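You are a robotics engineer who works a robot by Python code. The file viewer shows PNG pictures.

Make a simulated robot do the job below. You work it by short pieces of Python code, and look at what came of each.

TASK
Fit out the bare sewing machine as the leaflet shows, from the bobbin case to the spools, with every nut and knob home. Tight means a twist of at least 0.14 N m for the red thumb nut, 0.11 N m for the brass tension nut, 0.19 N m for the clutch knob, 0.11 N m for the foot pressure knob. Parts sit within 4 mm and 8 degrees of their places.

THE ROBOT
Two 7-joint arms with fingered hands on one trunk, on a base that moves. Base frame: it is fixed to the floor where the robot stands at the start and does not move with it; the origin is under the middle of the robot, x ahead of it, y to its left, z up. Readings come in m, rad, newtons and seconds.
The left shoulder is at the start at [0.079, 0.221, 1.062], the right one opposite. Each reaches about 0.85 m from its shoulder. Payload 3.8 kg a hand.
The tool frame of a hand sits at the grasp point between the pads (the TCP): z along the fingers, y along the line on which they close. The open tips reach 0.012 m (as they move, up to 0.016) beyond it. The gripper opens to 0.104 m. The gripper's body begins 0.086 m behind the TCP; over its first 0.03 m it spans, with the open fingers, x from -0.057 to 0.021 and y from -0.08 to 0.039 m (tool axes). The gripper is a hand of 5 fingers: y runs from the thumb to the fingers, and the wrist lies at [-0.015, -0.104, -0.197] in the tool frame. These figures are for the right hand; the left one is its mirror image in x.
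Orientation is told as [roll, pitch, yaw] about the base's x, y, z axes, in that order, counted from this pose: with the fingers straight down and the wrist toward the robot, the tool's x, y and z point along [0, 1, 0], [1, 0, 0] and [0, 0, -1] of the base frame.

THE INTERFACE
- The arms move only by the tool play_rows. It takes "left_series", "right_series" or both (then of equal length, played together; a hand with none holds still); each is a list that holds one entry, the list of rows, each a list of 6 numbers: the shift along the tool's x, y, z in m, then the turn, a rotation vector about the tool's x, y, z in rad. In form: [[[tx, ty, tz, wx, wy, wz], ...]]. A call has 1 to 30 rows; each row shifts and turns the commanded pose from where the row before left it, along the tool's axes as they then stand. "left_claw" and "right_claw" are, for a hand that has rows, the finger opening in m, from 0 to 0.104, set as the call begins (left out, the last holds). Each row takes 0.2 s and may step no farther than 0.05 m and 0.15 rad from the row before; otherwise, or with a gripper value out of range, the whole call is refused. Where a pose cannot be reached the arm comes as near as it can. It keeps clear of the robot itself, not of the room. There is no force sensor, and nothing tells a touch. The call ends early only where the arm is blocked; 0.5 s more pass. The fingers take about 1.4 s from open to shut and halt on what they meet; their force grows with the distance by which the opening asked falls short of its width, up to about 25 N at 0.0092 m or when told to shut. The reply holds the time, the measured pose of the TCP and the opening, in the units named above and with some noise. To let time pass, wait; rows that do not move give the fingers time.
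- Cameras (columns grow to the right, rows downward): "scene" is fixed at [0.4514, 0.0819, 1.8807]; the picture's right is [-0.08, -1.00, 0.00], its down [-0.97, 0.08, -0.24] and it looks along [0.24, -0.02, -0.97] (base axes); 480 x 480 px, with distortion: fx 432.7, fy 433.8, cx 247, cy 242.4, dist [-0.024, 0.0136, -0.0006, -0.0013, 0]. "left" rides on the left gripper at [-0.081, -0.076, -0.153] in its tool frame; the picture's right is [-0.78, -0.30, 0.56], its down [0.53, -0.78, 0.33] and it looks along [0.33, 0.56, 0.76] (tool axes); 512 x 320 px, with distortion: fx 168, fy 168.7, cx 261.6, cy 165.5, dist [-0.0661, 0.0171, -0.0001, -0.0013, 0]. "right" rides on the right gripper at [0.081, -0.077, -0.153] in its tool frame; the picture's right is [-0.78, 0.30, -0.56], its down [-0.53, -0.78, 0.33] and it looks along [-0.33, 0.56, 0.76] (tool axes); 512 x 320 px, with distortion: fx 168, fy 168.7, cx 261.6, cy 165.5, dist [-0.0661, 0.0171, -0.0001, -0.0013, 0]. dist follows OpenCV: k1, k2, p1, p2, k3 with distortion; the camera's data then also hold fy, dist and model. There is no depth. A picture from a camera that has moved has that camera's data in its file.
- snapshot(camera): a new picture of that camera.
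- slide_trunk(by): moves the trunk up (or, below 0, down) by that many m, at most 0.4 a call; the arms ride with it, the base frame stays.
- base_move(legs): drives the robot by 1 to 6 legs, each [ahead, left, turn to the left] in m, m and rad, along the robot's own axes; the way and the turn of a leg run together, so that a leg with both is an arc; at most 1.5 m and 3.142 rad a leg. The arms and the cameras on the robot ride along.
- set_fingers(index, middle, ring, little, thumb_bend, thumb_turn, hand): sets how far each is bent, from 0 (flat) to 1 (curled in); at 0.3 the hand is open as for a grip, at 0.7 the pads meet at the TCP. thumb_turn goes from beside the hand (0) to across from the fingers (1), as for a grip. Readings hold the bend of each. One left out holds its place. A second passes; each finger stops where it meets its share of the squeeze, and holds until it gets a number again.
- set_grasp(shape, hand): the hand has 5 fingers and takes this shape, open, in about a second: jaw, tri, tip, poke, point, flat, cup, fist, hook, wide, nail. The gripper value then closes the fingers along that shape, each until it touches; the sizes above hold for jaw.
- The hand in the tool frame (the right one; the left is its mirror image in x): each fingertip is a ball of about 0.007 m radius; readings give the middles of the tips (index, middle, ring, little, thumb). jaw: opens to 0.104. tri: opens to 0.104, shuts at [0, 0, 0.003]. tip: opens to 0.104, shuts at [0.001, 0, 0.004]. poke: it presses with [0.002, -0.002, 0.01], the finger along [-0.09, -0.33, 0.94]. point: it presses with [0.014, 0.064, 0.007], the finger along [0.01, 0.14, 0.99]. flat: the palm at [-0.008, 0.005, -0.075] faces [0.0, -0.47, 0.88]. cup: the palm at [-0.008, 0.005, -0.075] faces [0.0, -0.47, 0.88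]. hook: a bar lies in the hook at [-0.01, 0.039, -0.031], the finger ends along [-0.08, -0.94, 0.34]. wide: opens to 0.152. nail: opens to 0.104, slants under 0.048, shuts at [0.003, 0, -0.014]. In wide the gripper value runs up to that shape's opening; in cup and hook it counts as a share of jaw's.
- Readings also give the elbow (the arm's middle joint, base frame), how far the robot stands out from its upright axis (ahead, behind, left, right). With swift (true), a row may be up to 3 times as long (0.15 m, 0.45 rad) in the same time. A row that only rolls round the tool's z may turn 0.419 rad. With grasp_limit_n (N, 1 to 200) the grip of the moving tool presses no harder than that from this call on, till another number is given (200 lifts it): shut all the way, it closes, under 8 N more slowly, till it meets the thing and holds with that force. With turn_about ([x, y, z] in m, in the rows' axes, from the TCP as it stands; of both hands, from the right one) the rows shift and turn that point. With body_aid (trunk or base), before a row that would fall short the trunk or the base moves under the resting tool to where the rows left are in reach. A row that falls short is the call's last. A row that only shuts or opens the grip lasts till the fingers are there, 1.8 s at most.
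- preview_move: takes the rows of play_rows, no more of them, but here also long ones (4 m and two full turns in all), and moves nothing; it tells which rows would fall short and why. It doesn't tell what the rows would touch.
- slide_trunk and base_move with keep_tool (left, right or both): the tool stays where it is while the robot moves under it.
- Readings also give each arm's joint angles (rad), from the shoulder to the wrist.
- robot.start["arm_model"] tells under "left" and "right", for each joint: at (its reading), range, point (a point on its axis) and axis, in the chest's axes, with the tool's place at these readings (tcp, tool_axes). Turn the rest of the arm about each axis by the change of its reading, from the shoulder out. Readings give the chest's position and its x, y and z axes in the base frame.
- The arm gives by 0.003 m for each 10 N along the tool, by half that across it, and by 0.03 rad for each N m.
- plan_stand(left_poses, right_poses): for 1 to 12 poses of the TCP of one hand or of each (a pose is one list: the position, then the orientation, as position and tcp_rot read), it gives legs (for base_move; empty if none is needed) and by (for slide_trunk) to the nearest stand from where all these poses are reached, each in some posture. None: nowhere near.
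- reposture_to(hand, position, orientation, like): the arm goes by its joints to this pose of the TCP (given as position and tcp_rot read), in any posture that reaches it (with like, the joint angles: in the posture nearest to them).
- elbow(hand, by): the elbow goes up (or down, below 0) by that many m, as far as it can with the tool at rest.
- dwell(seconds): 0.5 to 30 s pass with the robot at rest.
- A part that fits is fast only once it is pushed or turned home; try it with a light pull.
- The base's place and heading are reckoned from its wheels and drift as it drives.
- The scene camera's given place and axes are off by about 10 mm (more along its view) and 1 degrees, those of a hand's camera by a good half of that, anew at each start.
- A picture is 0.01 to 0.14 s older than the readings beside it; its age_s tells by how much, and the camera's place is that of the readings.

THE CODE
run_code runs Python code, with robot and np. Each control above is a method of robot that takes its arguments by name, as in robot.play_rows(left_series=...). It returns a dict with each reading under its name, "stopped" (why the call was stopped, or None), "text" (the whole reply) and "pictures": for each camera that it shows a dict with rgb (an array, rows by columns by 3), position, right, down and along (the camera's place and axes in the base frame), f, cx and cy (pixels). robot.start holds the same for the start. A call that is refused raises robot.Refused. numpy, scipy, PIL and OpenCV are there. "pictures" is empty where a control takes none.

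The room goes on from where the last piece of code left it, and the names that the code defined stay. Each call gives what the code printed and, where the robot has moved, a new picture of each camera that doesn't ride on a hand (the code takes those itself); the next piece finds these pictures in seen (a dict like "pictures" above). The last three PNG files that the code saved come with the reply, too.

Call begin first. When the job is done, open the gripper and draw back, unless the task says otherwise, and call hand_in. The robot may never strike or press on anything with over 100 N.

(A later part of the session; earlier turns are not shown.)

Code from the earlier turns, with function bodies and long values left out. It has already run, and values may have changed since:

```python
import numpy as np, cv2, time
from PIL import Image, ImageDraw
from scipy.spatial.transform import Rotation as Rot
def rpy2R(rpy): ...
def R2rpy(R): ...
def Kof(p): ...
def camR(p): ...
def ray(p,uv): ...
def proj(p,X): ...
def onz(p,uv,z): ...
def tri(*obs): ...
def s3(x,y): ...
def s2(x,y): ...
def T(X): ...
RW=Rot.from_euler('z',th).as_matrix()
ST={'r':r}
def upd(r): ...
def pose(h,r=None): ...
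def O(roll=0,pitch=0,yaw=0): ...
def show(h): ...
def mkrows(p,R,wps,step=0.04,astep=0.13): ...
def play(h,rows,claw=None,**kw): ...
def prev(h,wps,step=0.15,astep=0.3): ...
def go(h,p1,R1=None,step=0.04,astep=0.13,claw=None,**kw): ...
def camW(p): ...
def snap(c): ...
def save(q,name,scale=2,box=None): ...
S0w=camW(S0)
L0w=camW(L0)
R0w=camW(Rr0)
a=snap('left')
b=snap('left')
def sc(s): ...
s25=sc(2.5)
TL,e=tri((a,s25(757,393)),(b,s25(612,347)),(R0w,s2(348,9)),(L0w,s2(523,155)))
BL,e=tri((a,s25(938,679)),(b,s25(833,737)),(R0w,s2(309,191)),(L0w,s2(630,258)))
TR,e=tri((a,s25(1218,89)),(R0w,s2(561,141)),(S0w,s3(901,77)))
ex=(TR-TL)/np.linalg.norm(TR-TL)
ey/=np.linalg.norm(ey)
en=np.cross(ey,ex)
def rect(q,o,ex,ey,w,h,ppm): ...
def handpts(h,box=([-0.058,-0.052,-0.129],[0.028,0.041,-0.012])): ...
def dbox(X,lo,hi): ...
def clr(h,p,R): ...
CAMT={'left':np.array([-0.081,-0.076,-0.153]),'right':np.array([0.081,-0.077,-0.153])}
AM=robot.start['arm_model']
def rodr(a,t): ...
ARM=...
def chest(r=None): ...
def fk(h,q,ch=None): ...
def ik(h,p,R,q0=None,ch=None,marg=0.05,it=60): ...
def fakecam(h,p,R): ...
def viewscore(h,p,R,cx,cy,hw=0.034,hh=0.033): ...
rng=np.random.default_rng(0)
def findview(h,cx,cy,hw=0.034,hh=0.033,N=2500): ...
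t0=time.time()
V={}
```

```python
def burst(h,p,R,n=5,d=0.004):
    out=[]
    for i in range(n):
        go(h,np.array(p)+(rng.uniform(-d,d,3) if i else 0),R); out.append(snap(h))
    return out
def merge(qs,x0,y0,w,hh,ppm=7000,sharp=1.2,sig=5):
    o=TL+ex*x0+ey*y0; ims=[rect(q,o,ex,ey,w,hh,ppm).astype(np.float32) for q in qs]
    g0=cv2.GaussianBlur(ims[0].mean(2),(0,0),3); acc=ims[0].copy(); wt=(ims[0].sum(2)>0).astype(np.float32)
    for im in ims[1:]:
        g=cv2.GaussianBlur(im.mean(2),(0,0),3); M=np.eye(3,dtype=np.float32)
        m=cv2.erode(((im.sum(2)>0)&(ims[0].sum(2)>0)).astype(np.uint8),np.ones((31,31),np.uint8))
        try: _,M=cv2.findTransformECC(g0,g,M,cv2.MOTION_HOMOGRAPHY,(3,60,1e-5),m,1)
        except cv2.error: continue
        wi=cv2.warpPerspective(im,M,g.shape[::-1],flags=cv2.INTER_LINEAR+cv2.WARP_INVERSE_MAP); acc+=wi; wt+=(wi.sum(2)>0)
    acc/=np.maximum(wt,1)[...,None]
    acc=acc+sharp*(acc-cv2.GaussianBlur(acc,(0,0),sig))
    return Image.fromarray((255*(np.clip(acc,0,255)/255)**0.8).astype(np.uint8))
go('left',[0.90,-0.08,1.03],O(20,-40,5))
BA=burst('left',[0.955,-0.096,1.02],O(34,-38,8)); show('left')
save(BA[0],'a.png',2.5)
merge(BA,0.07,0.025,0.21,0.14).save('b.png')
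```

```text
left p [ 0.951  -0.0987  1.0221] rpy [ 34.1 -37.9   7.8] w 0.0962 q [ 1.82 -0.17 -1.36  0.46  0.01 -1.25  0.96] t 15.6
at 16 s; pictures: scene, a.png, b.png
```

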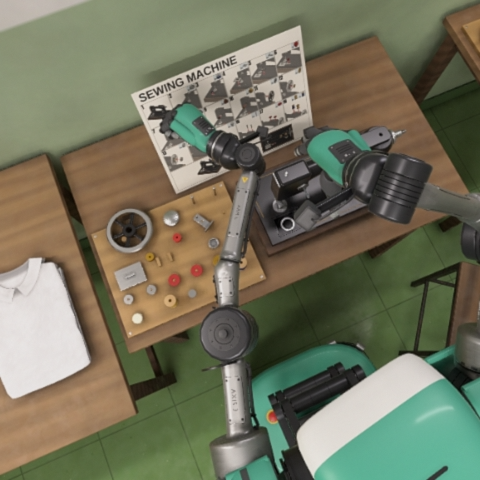

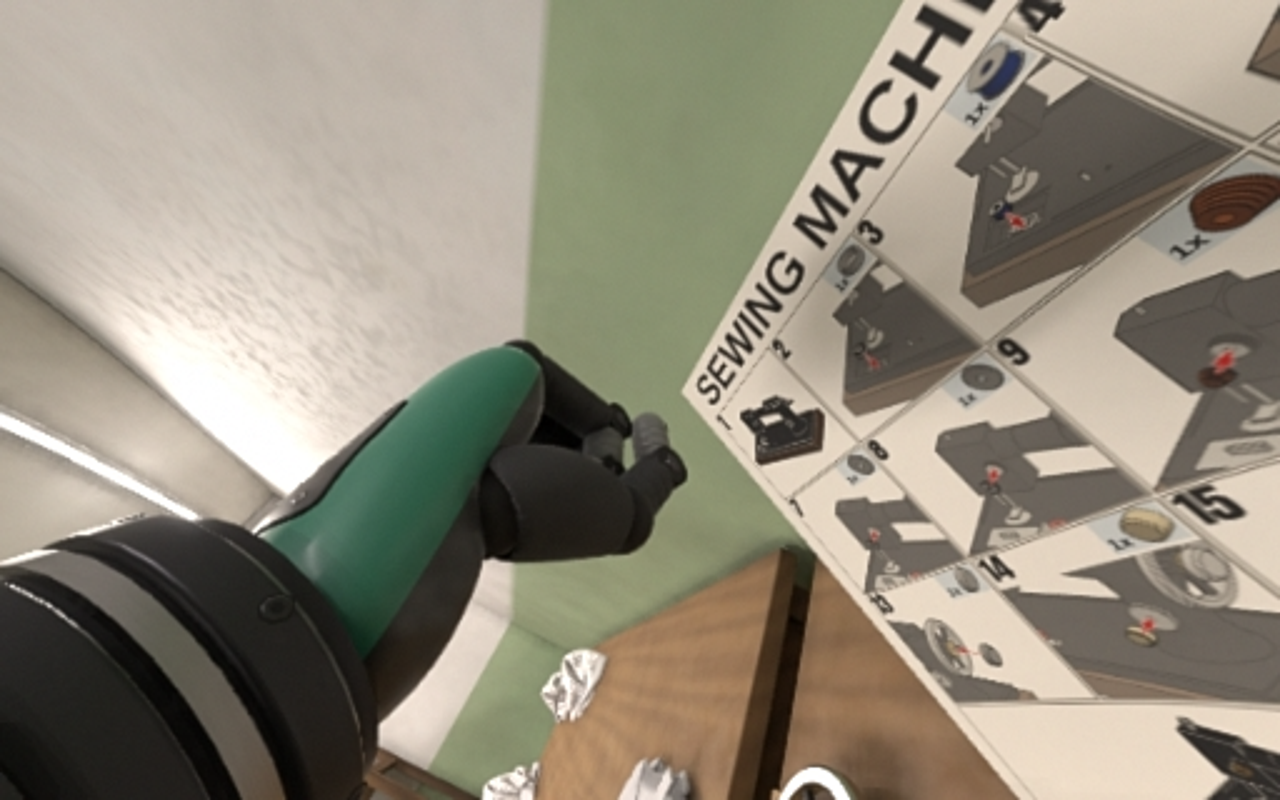

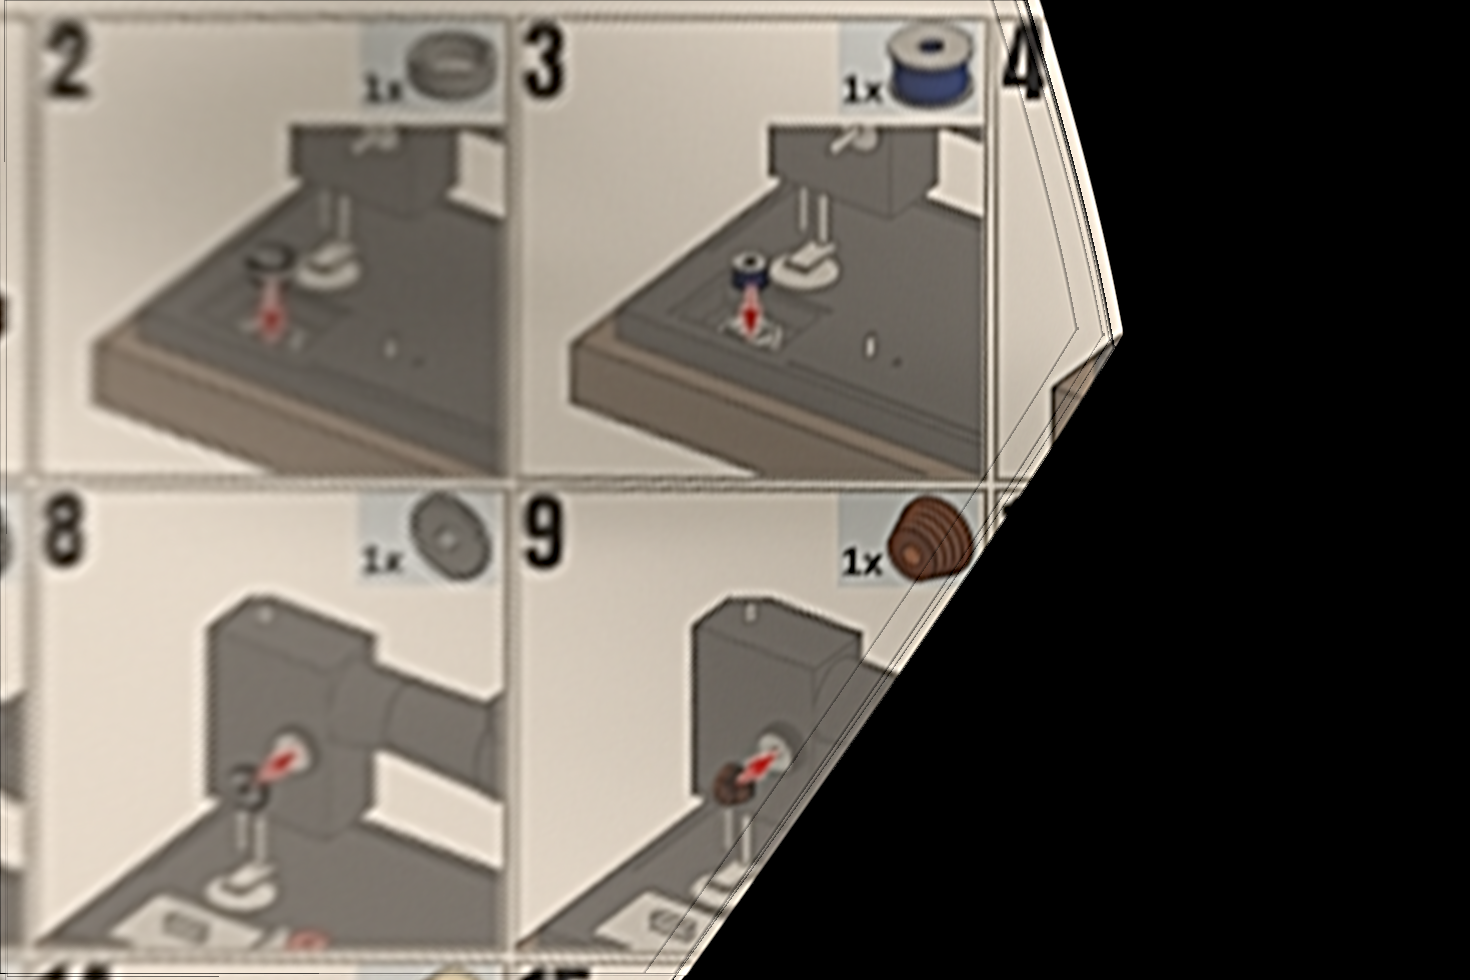

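```python
R_=O(34,-38,8)
for p in ([0.945,0.03,0.98],[0.90,-0.0,0.90]): print(clr('left',np.array(p),R_), ik('left',np.array(p),R_)[1])
BB=burst('left',[0.945,0.03,0.98],R_,4); show('left')
merge(BB,0.005,0.09,0.15,0.14).save('a.png')
BC=burst('left',[0.90,0.0,0.90],R_,4); show('left')
merge(BC,0.005,0.155,0.17,0.14).save('b.png')
```

```text
{'leaf': np.float64(0.078), 'mach': np.float64(0.087), 'table': np.float64(0.123)} 5.618945800539949e-06
{'leaf': np.float64(0.06), 'mach': np.float64(0.053), 'table': np.float64(0.043)} 1.1482736516887756e-05
left p [0.9463 0.0265 0.9831] rpy [ 34.1 -38.4   8. ] w 0.0962 q [ 1.72  0.31 -1.42  1.    0.03 -1.29  1.01] t 18.6
left p [ 0.9059 -0.0032  0.9013] rpy [ 33.9 -37.8   7.7] w 0.0962 q [ 1.59  0.35 -1.48  1.19 -0.06 -1.43  1.15] t 21.4
at 21 s; pictures: scene, a.png, b.png
```

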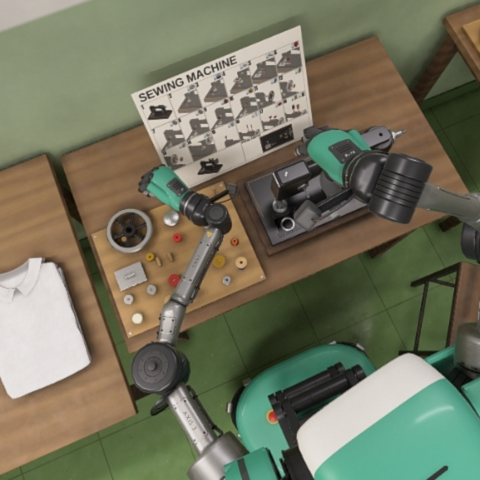

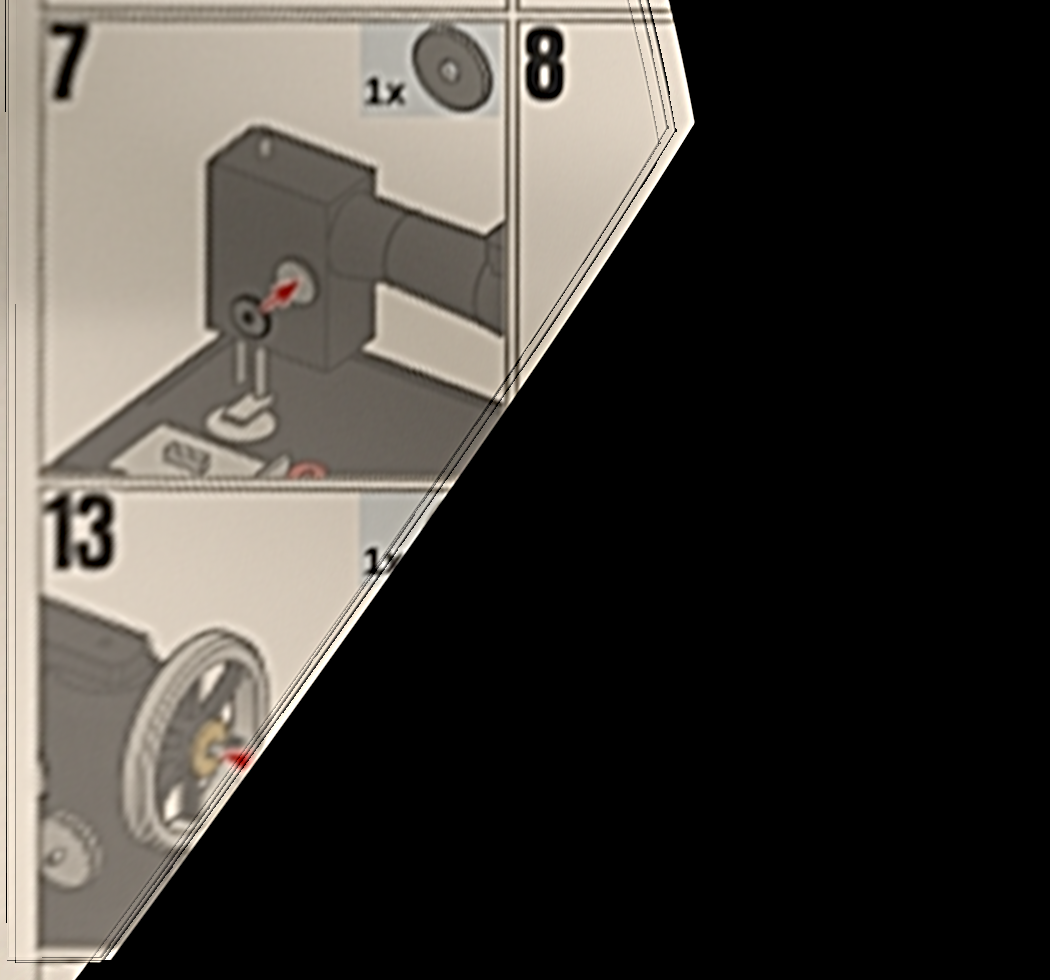

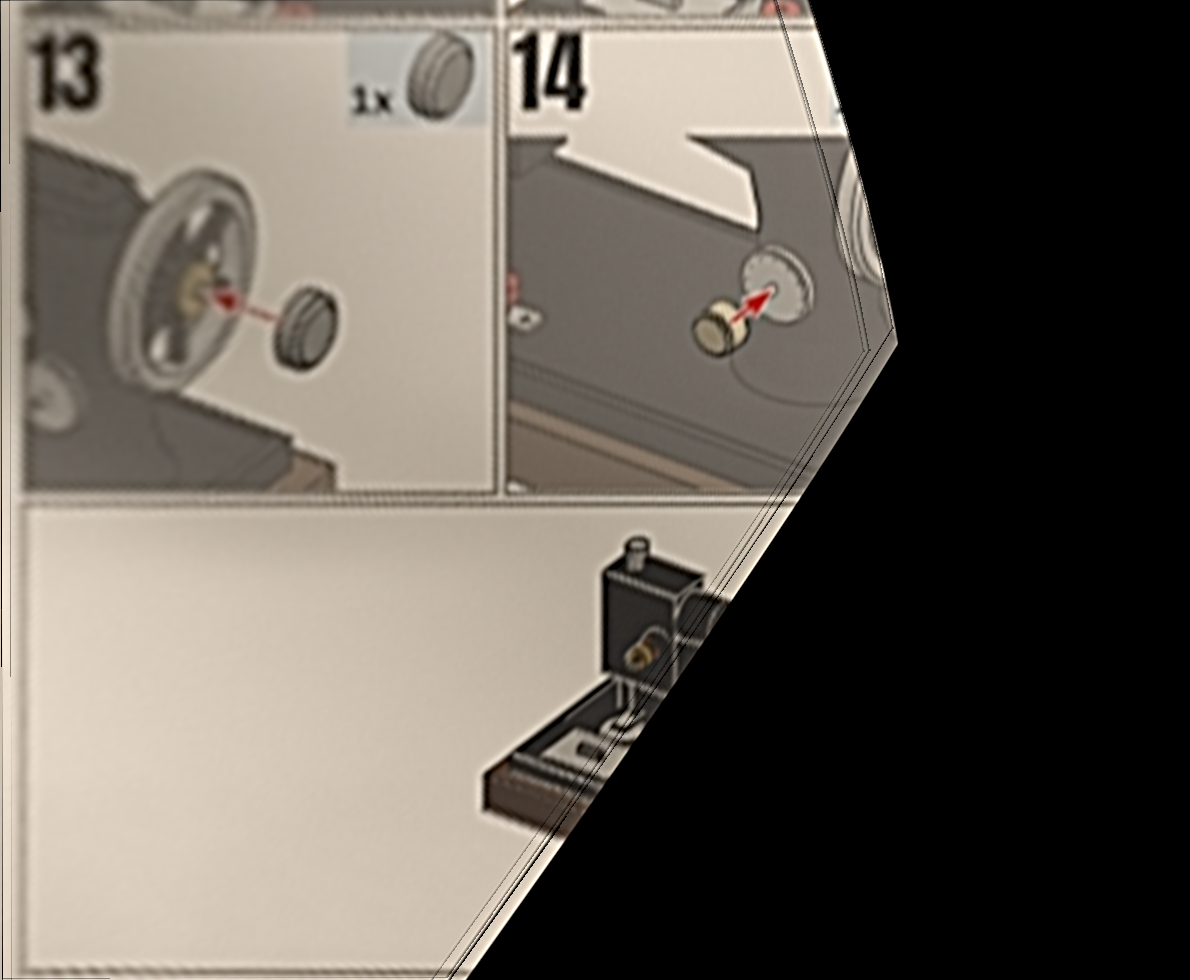

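```python
go('left',[0.85,0.02,0.95],O(20,-30,5))
go('left',[0.74,0.10,0.98],O(0,0,0)); show('left'); a=snap('left'); save(a,'a.png',2.5)
upd(robot.set_grasp(shape='fist',hand='right'))
R_=O(-34,-38,-8)
for p in ([0.90,-0.43,1.12],[0.965,-0.43,1.03],[0.965,-0.50,1.03],[0.965,-0.38,1.03]):
    q,e=ik('right',np.array(p),R_); print(clr('right',np.array(p),R_),q,e,fk('right',q)[2][[3,5]])
print(prev('right',[([0.85,-0.43,1.15],O(-20,-38,-8)),([0.965,-0.43,1.03],R_)]))
```

```text
off by [-0.0016  0.0012 -0.0028]
left p [0.7384 0.1012 0.9772] rpy [-0.2  0.2  0.1] w 0.0962 q [ 1.66  1.08 -1.04  1.73  1.2  -1.42  0.58] t 24.2
{'leaf': np.float64(0.178), 'mach': np.float64(0.101), 'table': np.float64(0.263)} [ 2.0702  0.4336 -1.5838  1.2083 -2.7769  1.4262 -2.2279] 1.940926262047474e-06 [[ 0.4792 -0.5148  1.1308]
 [ 0.7273 -0.3068  1.1912]]
{'leaf': np.float64(0.073), 'mach': np.float64(0.043), 'table': np.float64(0.173)} [ 1.9449  0.2335 -1.7143  0.8091 -2.8066  1.1797 -2.1011] 0.0001676356728085973 [[ 0.4996 -0.4581  1.0946]
 [ 0.7921 -0.3069  1.1011]]
{'leaf': np.float64(0.075), 'mach': np.float64(0.043), 'table': np.float64(0.173)} [ 1.9594  0.3981 -1.7347  0.8997 -2.802   1.1033 -2.1079] 0.00018719139775849125 [[ 0.4889 -0.5053  1.0967]
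 [ 0.7921 -0.3768  1.1011]]
{'leaf': np.float64(0.071), 'mach': np.float64(0.052), 'table': np.float64(0.173)} [ 1.9314  0.0803 -1.7012  0.6714 -2.8065  1.1991 -2.1089] 1.4897163508566285e-05 [[ 0.5026 -0.4132  1.0914]
 [ 0.7923 -0.2568  1.1012]]
every row is in reach
right fingertips at the last pose, as now bent (base frame): [[1.016, -0.054, 1.062], [1.014, -0.069, 1.065], [1.005, -0.081, 1.075], [1.002, -0.091, 1.082], [1.062, -0.053, 1.048]]
at 26 s; pictures: scene, a.png
```

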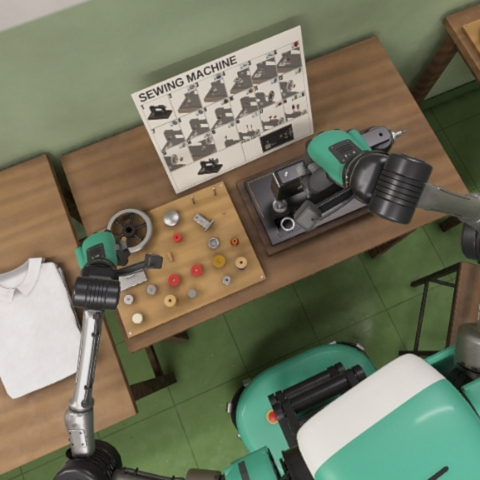

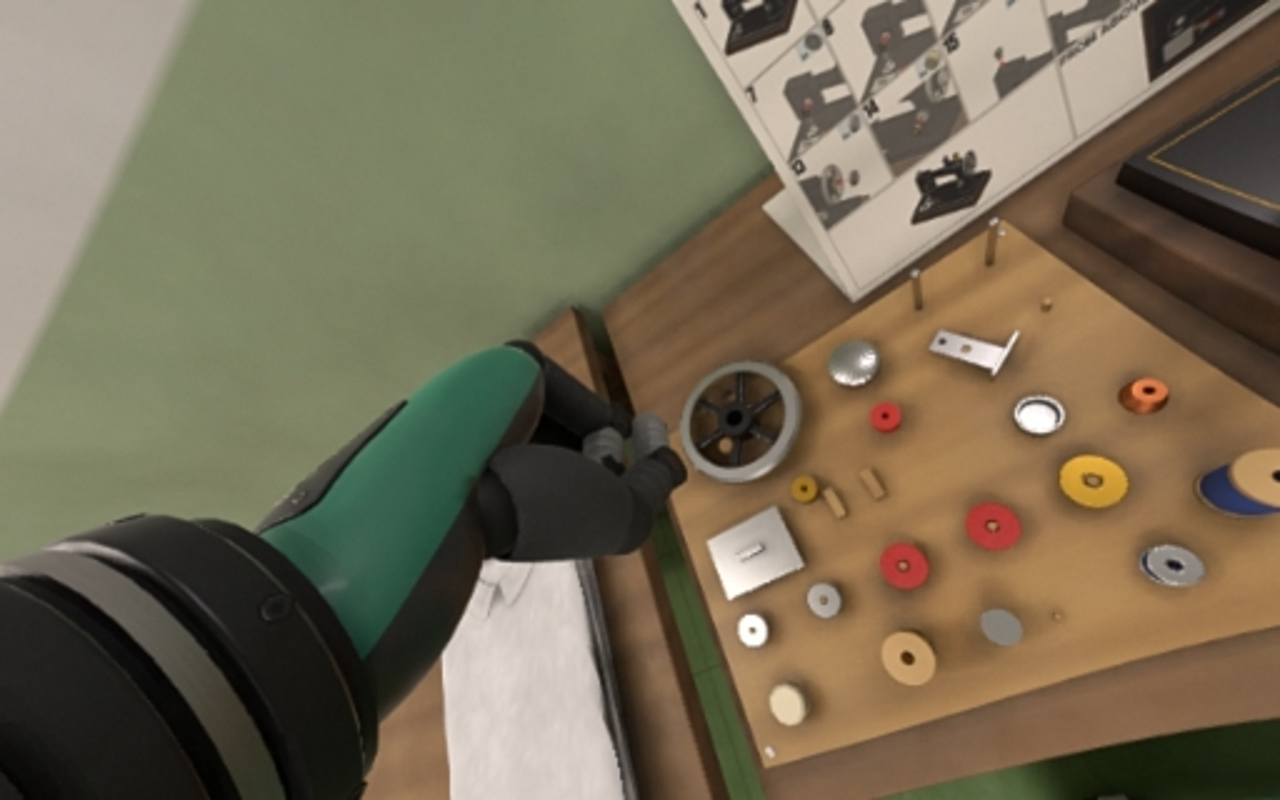

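```python
go('right',[0.85,-0.43,1.15],O(-20,-38,-8)); a=snap('right')
BD=burst('right',[0.965,-0.43,1.035],R_,4); show('right')
merge(BD,0.205,0.025,0.21,0.2,6500).save('a.png')
BE=burst('right',[0.965,-0.52,1.035],R_,4); show('right')
merge(BE,0.27,0.025,0.15,0.2,6500).save('b.png')
save(BE[0],'c.png',2.5)
```

```text
right p [ 0.9631 -0.4307  1.0311] rpy [-33.8 -38.4  -8.1] w 0.0 q [ 2.07  0.22 -2.    0.84 -2.6   1.15 -1.98] t 32.4
right p [ 0.9663 -0.5206  1.0316] rpy [-33.9 -38.   -7.7] w 0.0 q [ 2.09  0.4  -2.02  0.91 -2.62  1.02 -2.  ] t 35.5
at 36 s; pictures: scene, a.png, b.png, c.png
```

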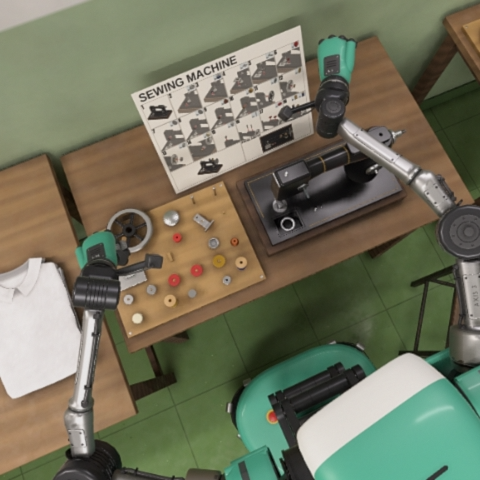

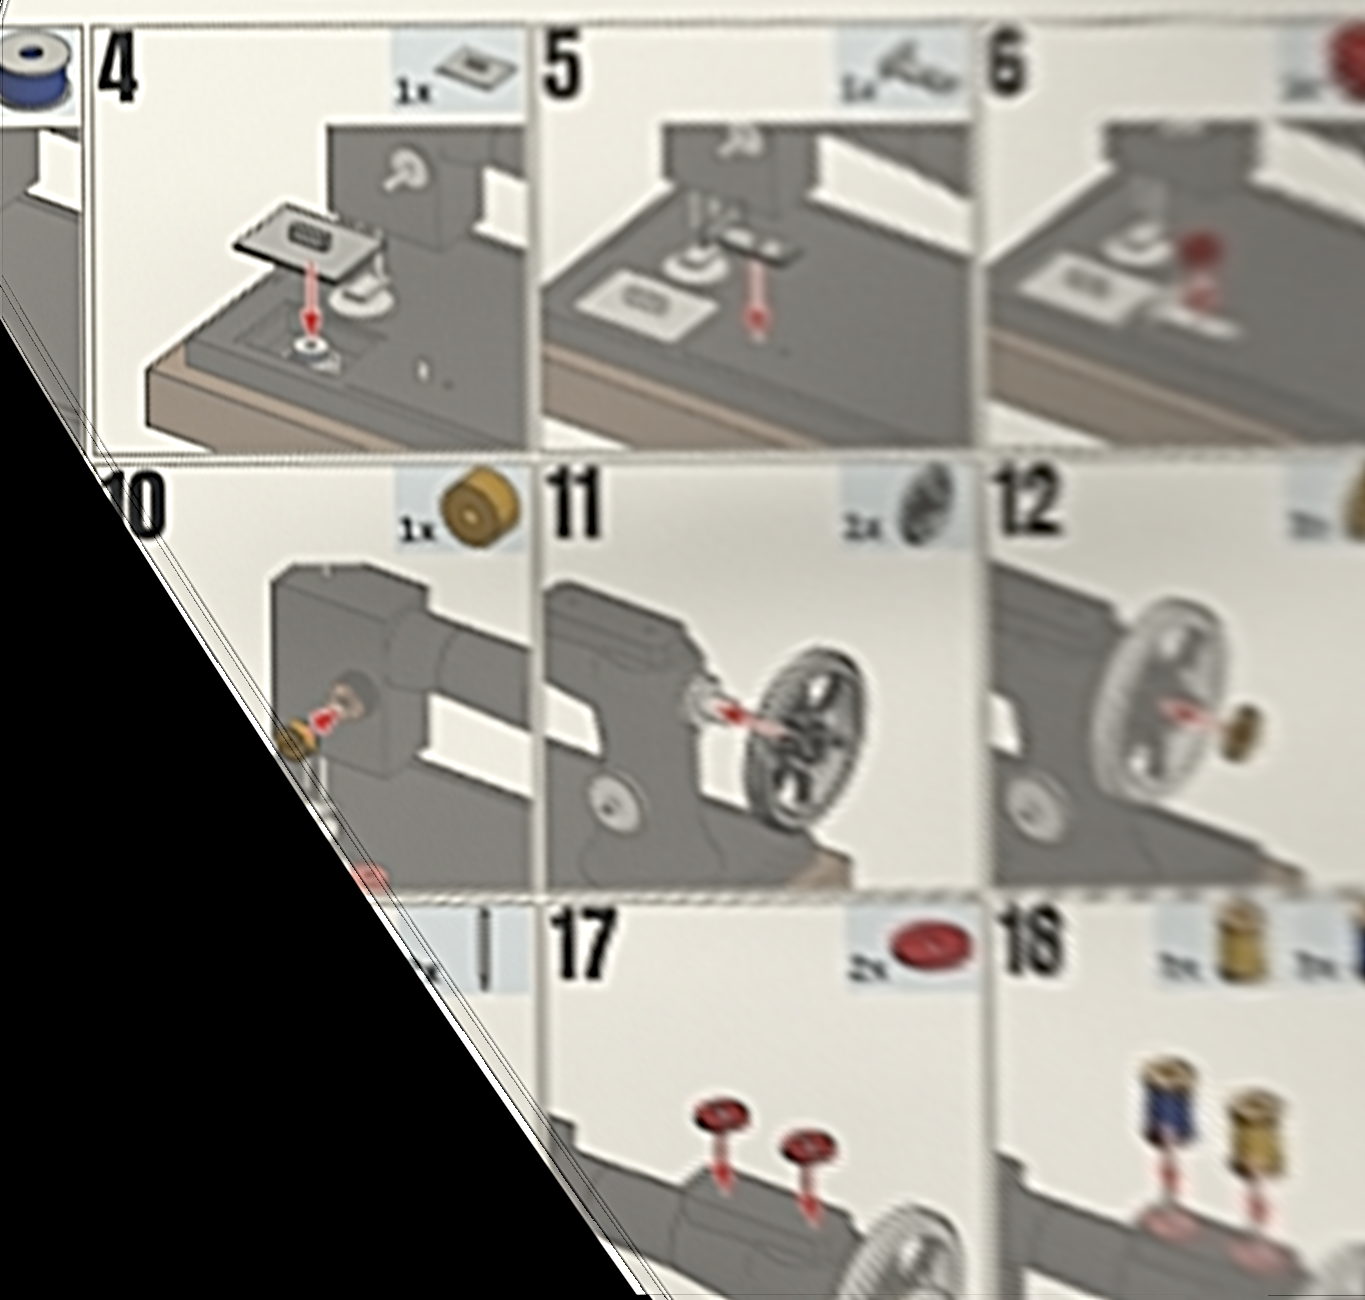

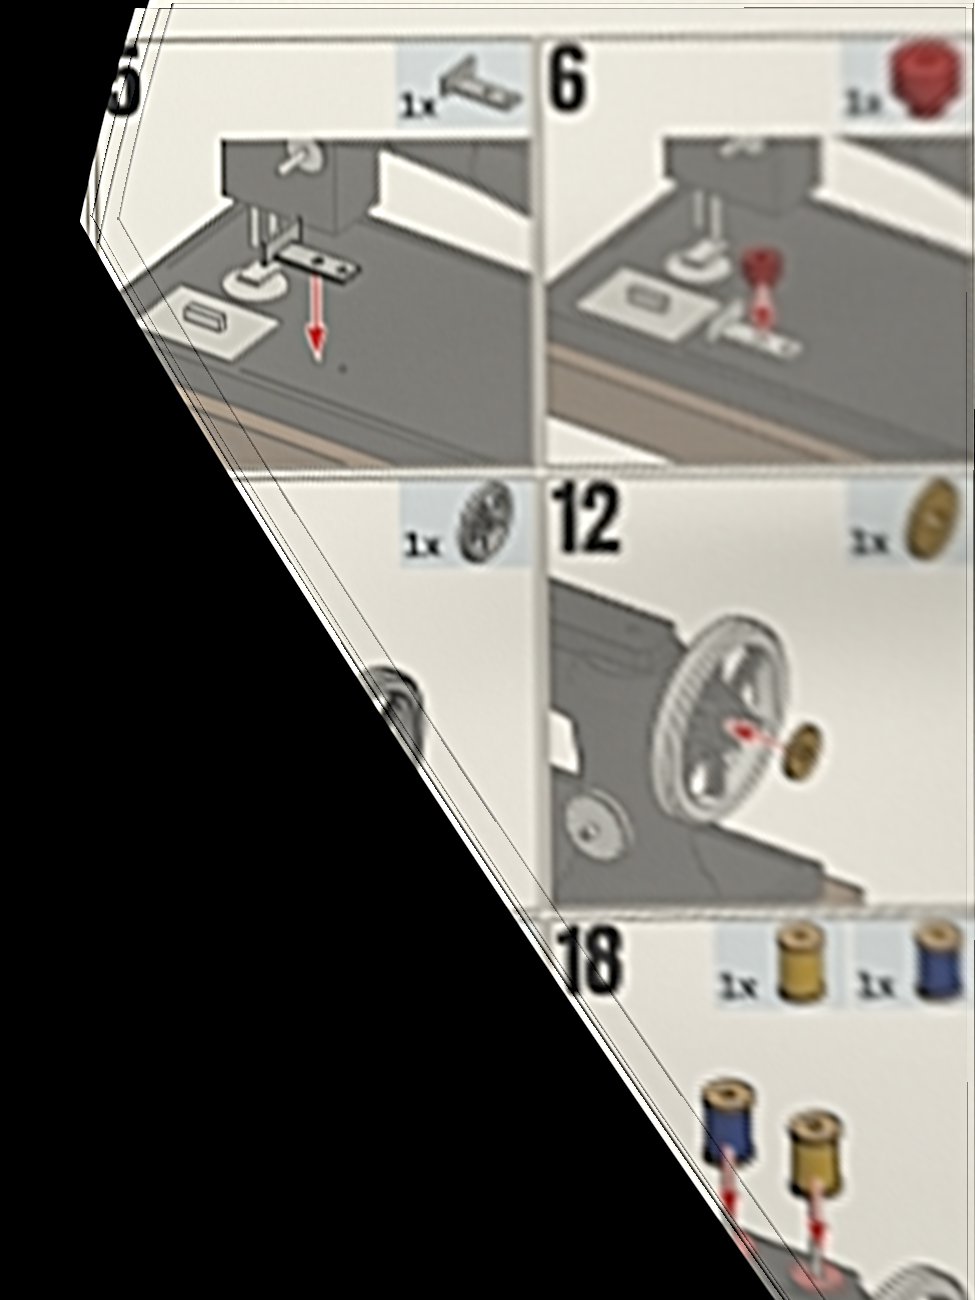

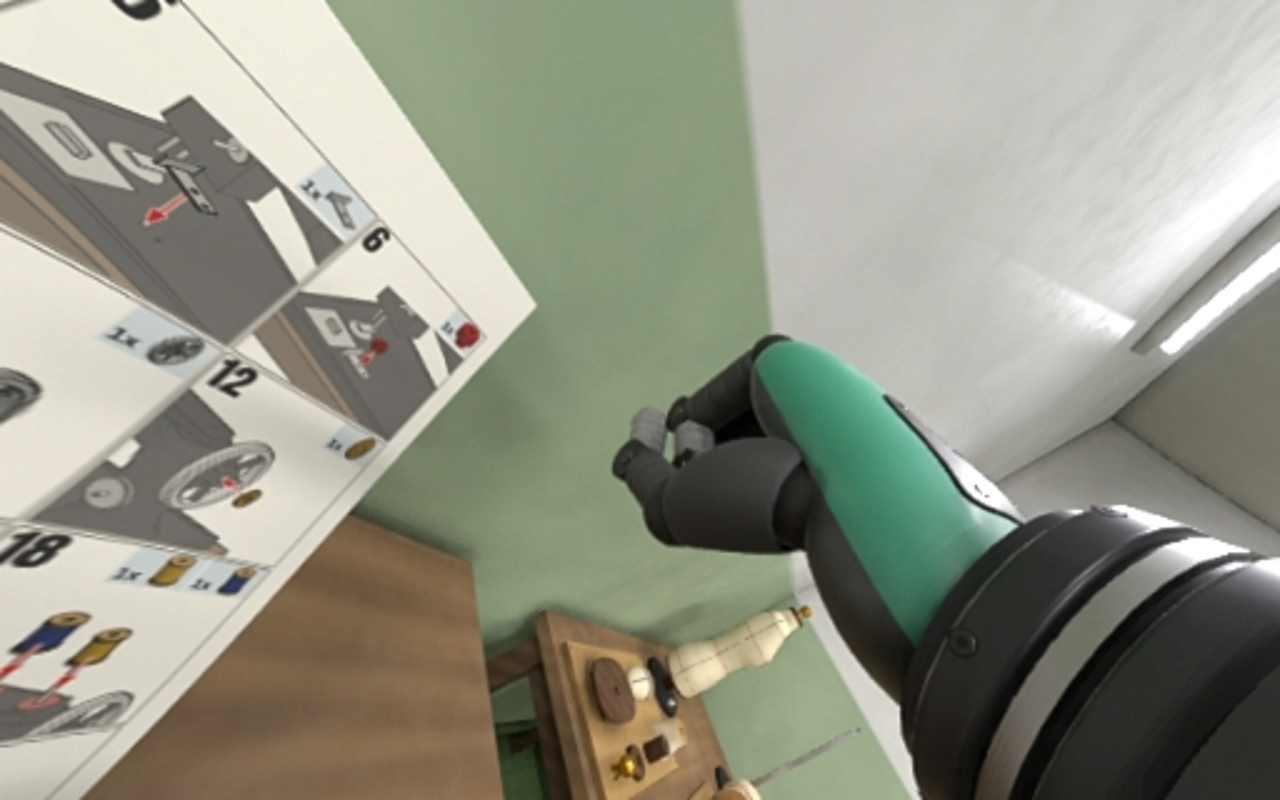

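```python
for cx,cy,hw in[(0.21,0.195,0.066),(0.31,0.26,0.05)]:
    s,x=findview('right',cx,cy,hw,N=3000); q,e=ik('right',x[:3],O(*x[3:])); print(s,x,clr('right',x[:3],O(*x[3:])),q,fk('right',q)[2][[3,5]])
    V[cx]=x
```

```text
97.22231081848021 [  0.9671  -0.2685   1.0653 -55.3658 -24.3308  56.7344] {'leaf': np.float64(0.105), 'mach': np.float64(0.033), 'table': np.float64(0.202)} [ 2.2666  0.275  -2.1702  1.0753 -2.4956  0.3489 -2.4146] [[ 0.4775 -0.4749  1.1723]
 [ 0.7581 -0.3066  1.1357]]
42.76101190498283 [  0.7434  -0.4319   1.027  -30.4314  -0.2631 -46.0861] {'leaf': np.float64(0.243), 'mach': np.float64(0.033), 'table': np.float64(0.203)} [ 2.3112  0.3346 -1.9708  1.1368 -1.8016  1.9538 -1.9631] [[ 0.4673 -0.4893  1.1872]
 [ 0.7331 -0.2957  1.2042]]
at 36 s; pictures: none, as the robot has not moved
```

```python
go('right',[0.95,-0.40,1.06],O(-40,-25,15))
BF=burst('right',[0.965,-0.29,1.06],O(-50,-20,45),5); show('right')
merge(BF,0.14,0.155,0.28,0.145,5000,sig=5).save('a.png')
save(BF[0],'c.png',2.5)
```

```text
off by [ 0.0019 -0.0023  0.0023]
right p [ 0.9638 -0.2912  1.062 ] rpy [-50.1 -20.2  45.1] w 0.0 q [ 2.18  0.28 -1.94  1.01 -2.26  0.61 -2.78] t 40.5
at 40 s; pictures: scene, a.png, c.png
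```

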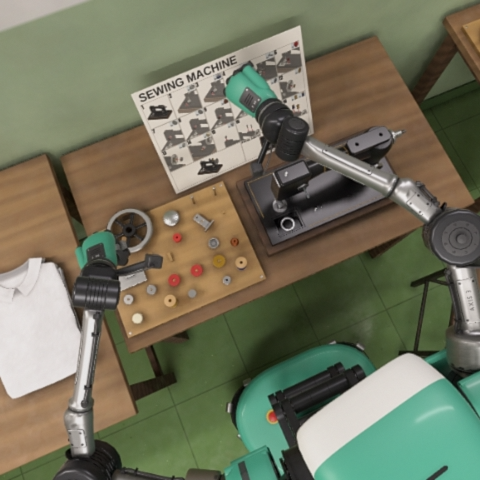

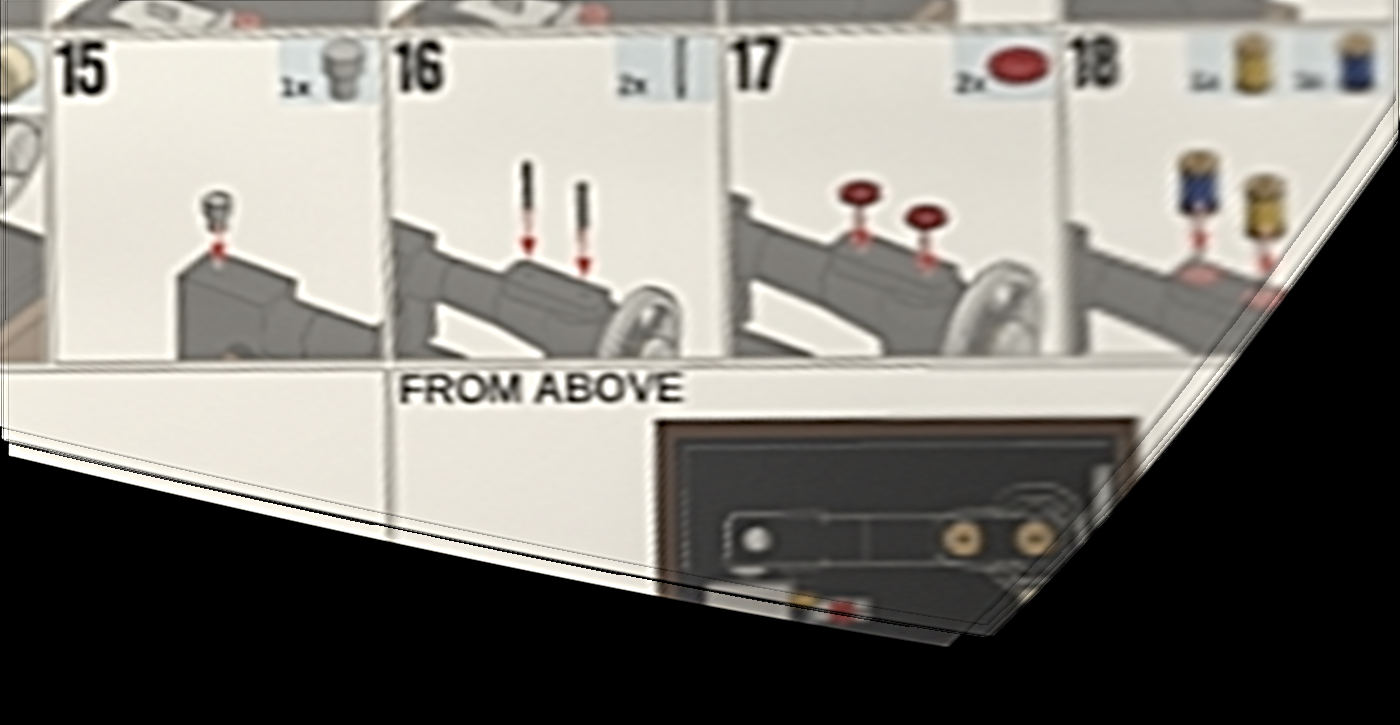

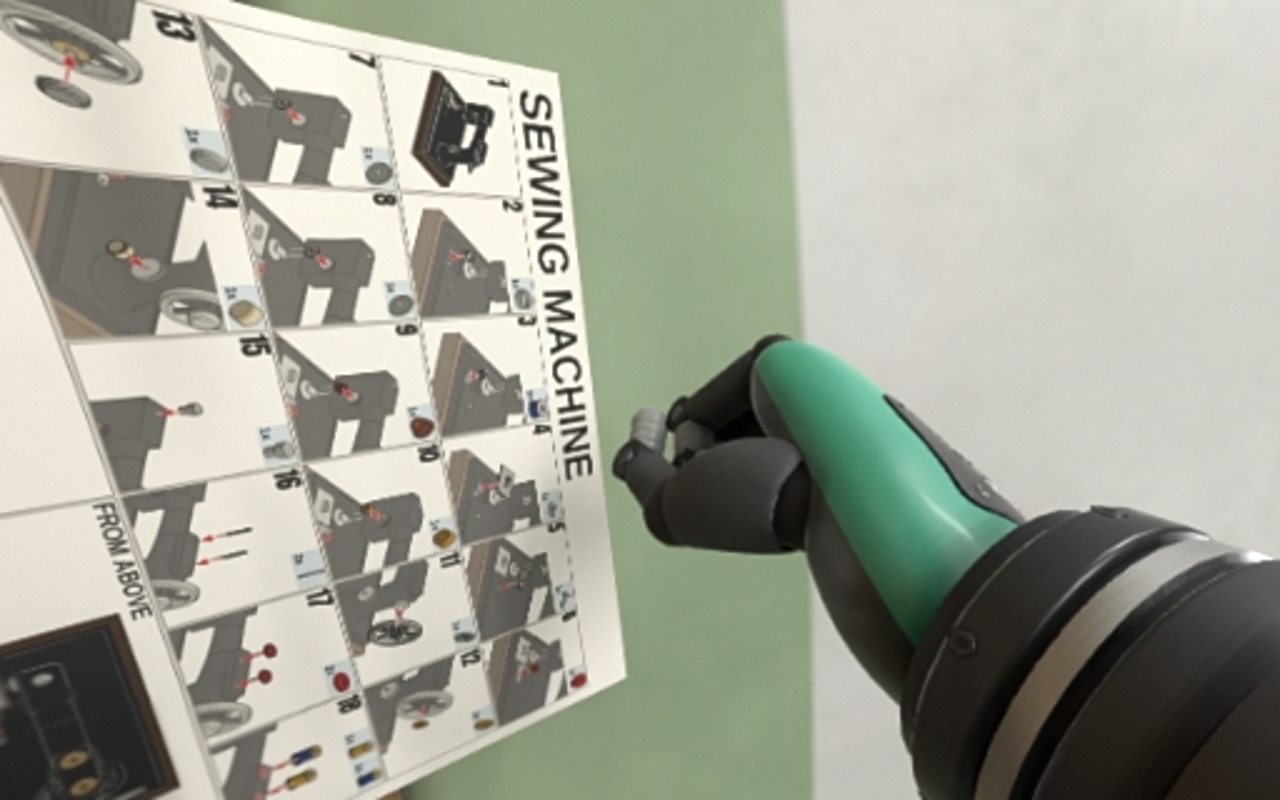

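```python
go('right',[0.85,-0.38,1.13],O(-25,-20,15)); m1=snap('right')
go('right',[0.74,-0.42,1.06],O(0,-5,0)); m2=snap('right')
go('right',[0.64,-0.42,0.98],O(0,-25,0)); m3=snap('right')
go('right',[0.66,-0.42,0.90],O(0,-40,0)); m4=snap('right'); show('right')
save(m2,'a.png',2.5);save(m3,'b.png',2.5);save(m4,'c.png',2.5)
P=[];Q=[];C=[]
for i in range(6):
    upd(robot.dwell(seconds=0.5)); p,R=pose('right'); P.append(p);Q.append(R2rpy(R)); c=robot.snapshot(camera='right')['pictures']['right']; C.append(np.r_[c['position'],c['along']])
print(np.array(P),np.array(Q),np.array(C))
```

```text
off by [-0.0135 -0.0001  0.0633]
right p [ 0.6465 -0.4201  0.9633] rpy [  0.2 -28.   -0.1] w 0.096 q [ 2.24  1.45 -1.9   2.51 -2.53  1.11 -1.82] t 45.4
[[ 0.6464 -0.4197  0.9636]
 [ 0.6464 -0.4196  0.9638]
 [ 0.6463 -0.4196  0.9638]
 [ 0.6463 -0.4196  0.9638]
 [ 0.6463 -0.4196  0.9638]
 [ 0.6463 -0.4196  0.9638]] [[ 0.005  -0.49   -0.0003]
 [ 0.005  -0.49   -0.0003]
 [ 0.005  -0.49   -0.0003]
 [ 0.005  -0.49   -0.0003]
 [ 0.005  -0.49   -0.0003]
 [ 0.005  -0.49   -0.0003]] [[ 0.5888 -0.1504  1.0628  0.9114 -0.0304 -0.4104]
 [ 0.5888 -0.1503  1.0629  0.9114 -0.0304 -0.4103]
 [ 0.5887 -0.1503  1.0629  0.9114 -0.0303 -0.4103]
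 [ 0.5887 -0.1503  1.0629  0.9114 -0.0304 -0.4103]
 [ 0.5887 -0.1503  1.0629  0.9114 -0.0304 -0.4103]
 [ 0.5887 -0.1503  1.0629  0.9114 -0.0304 -0.4103]]
at 48 s; pictures: scene, a.png, b.png, c.png
```

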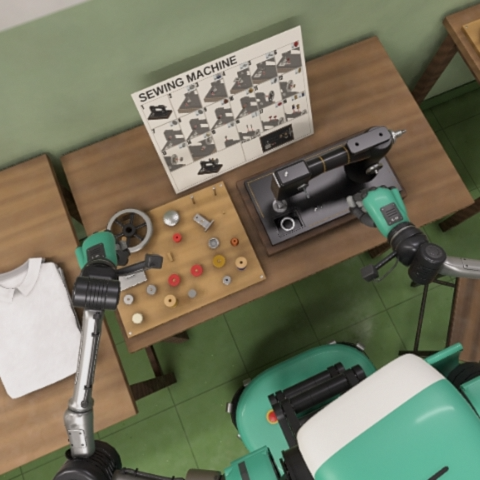

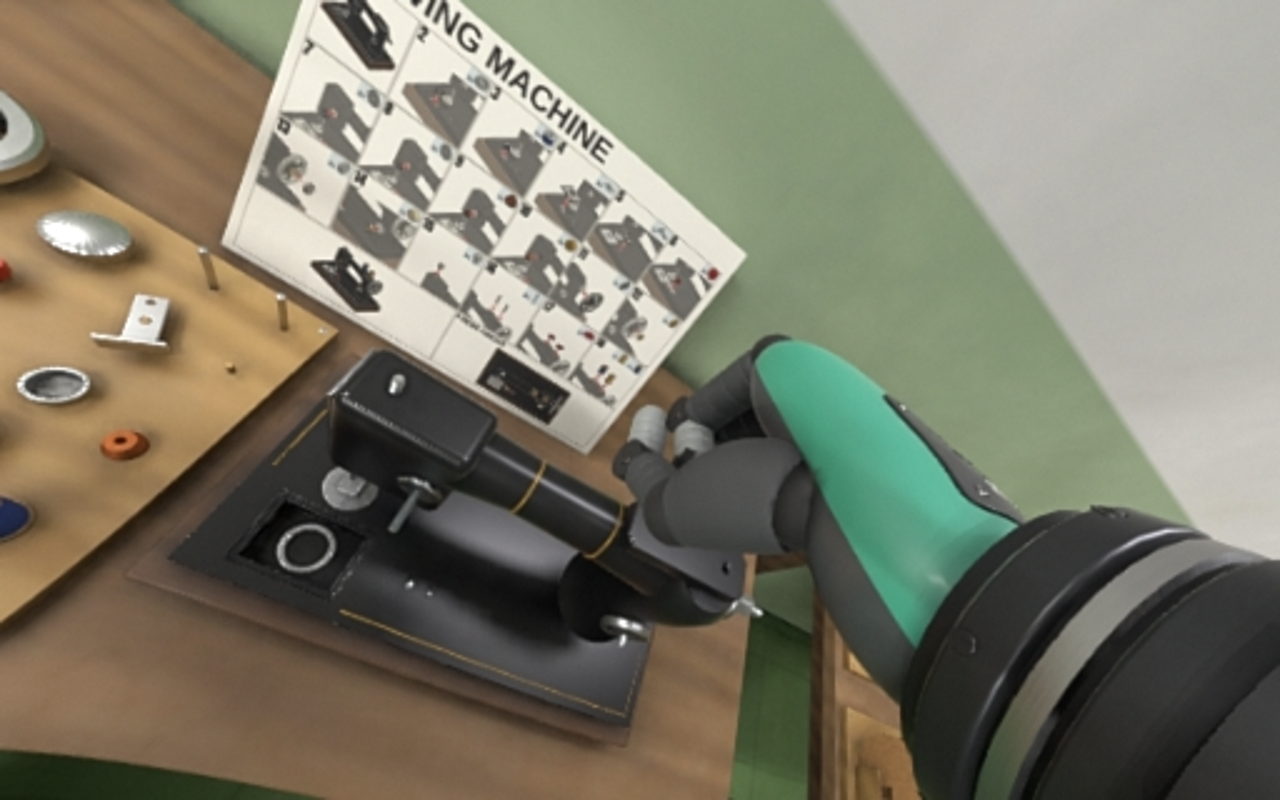

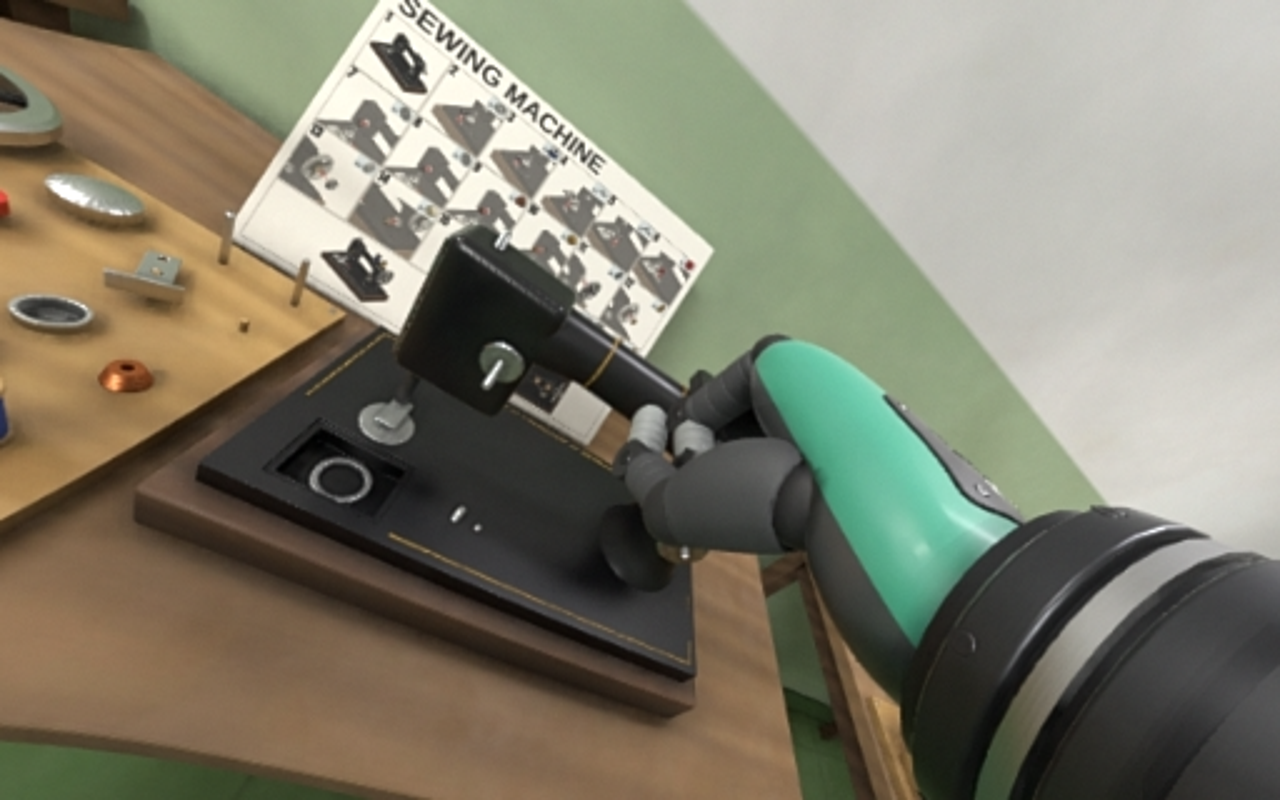

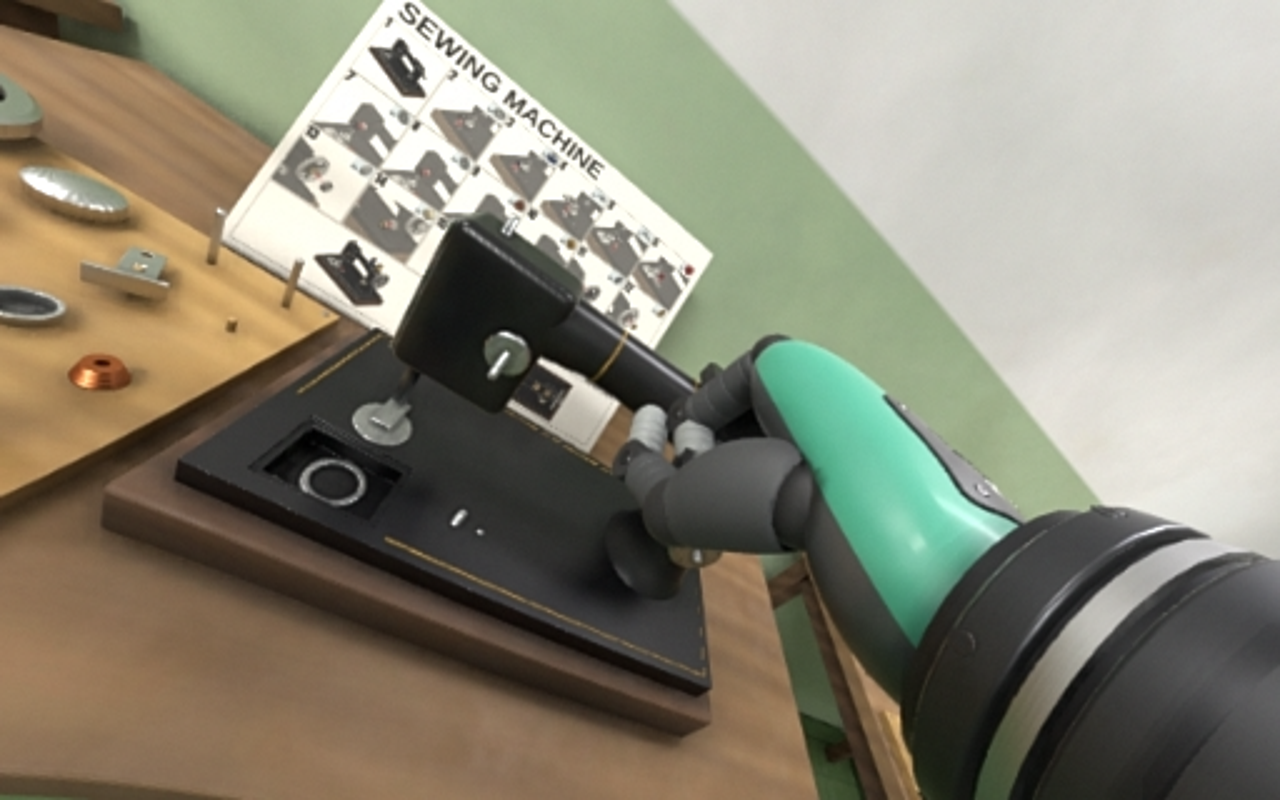

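```python
go('right',[0.72,-0.55,1.05],O(0,-15,10)); m5=snap('right')
go('right',[0.80,-0.74,1.0],O(0,-10,10)); m6=snap('right')
go('right',[0.84,-0.72,0.98],O(10,-5,40)); m7=snap('right'); show('right')
save(m5,'a.png',2.5);save(m6,'b.png',2.5);save(m7,'c.png',2.5)
```

```text
off by [-0.0582  0.138   0.0343]
off by [-0.098   0.1178  0.0559]
right p [ 0.742  -0.6022  1.0359] rpy [ -0.2 -13.4   9.5] w 0.096 q [ 2.32  1.36 -1.73  1.63 -1.56  1.01 -3.01] t 51.4
at 51 s; pictures: scene, a.png, b.png, c.png
```

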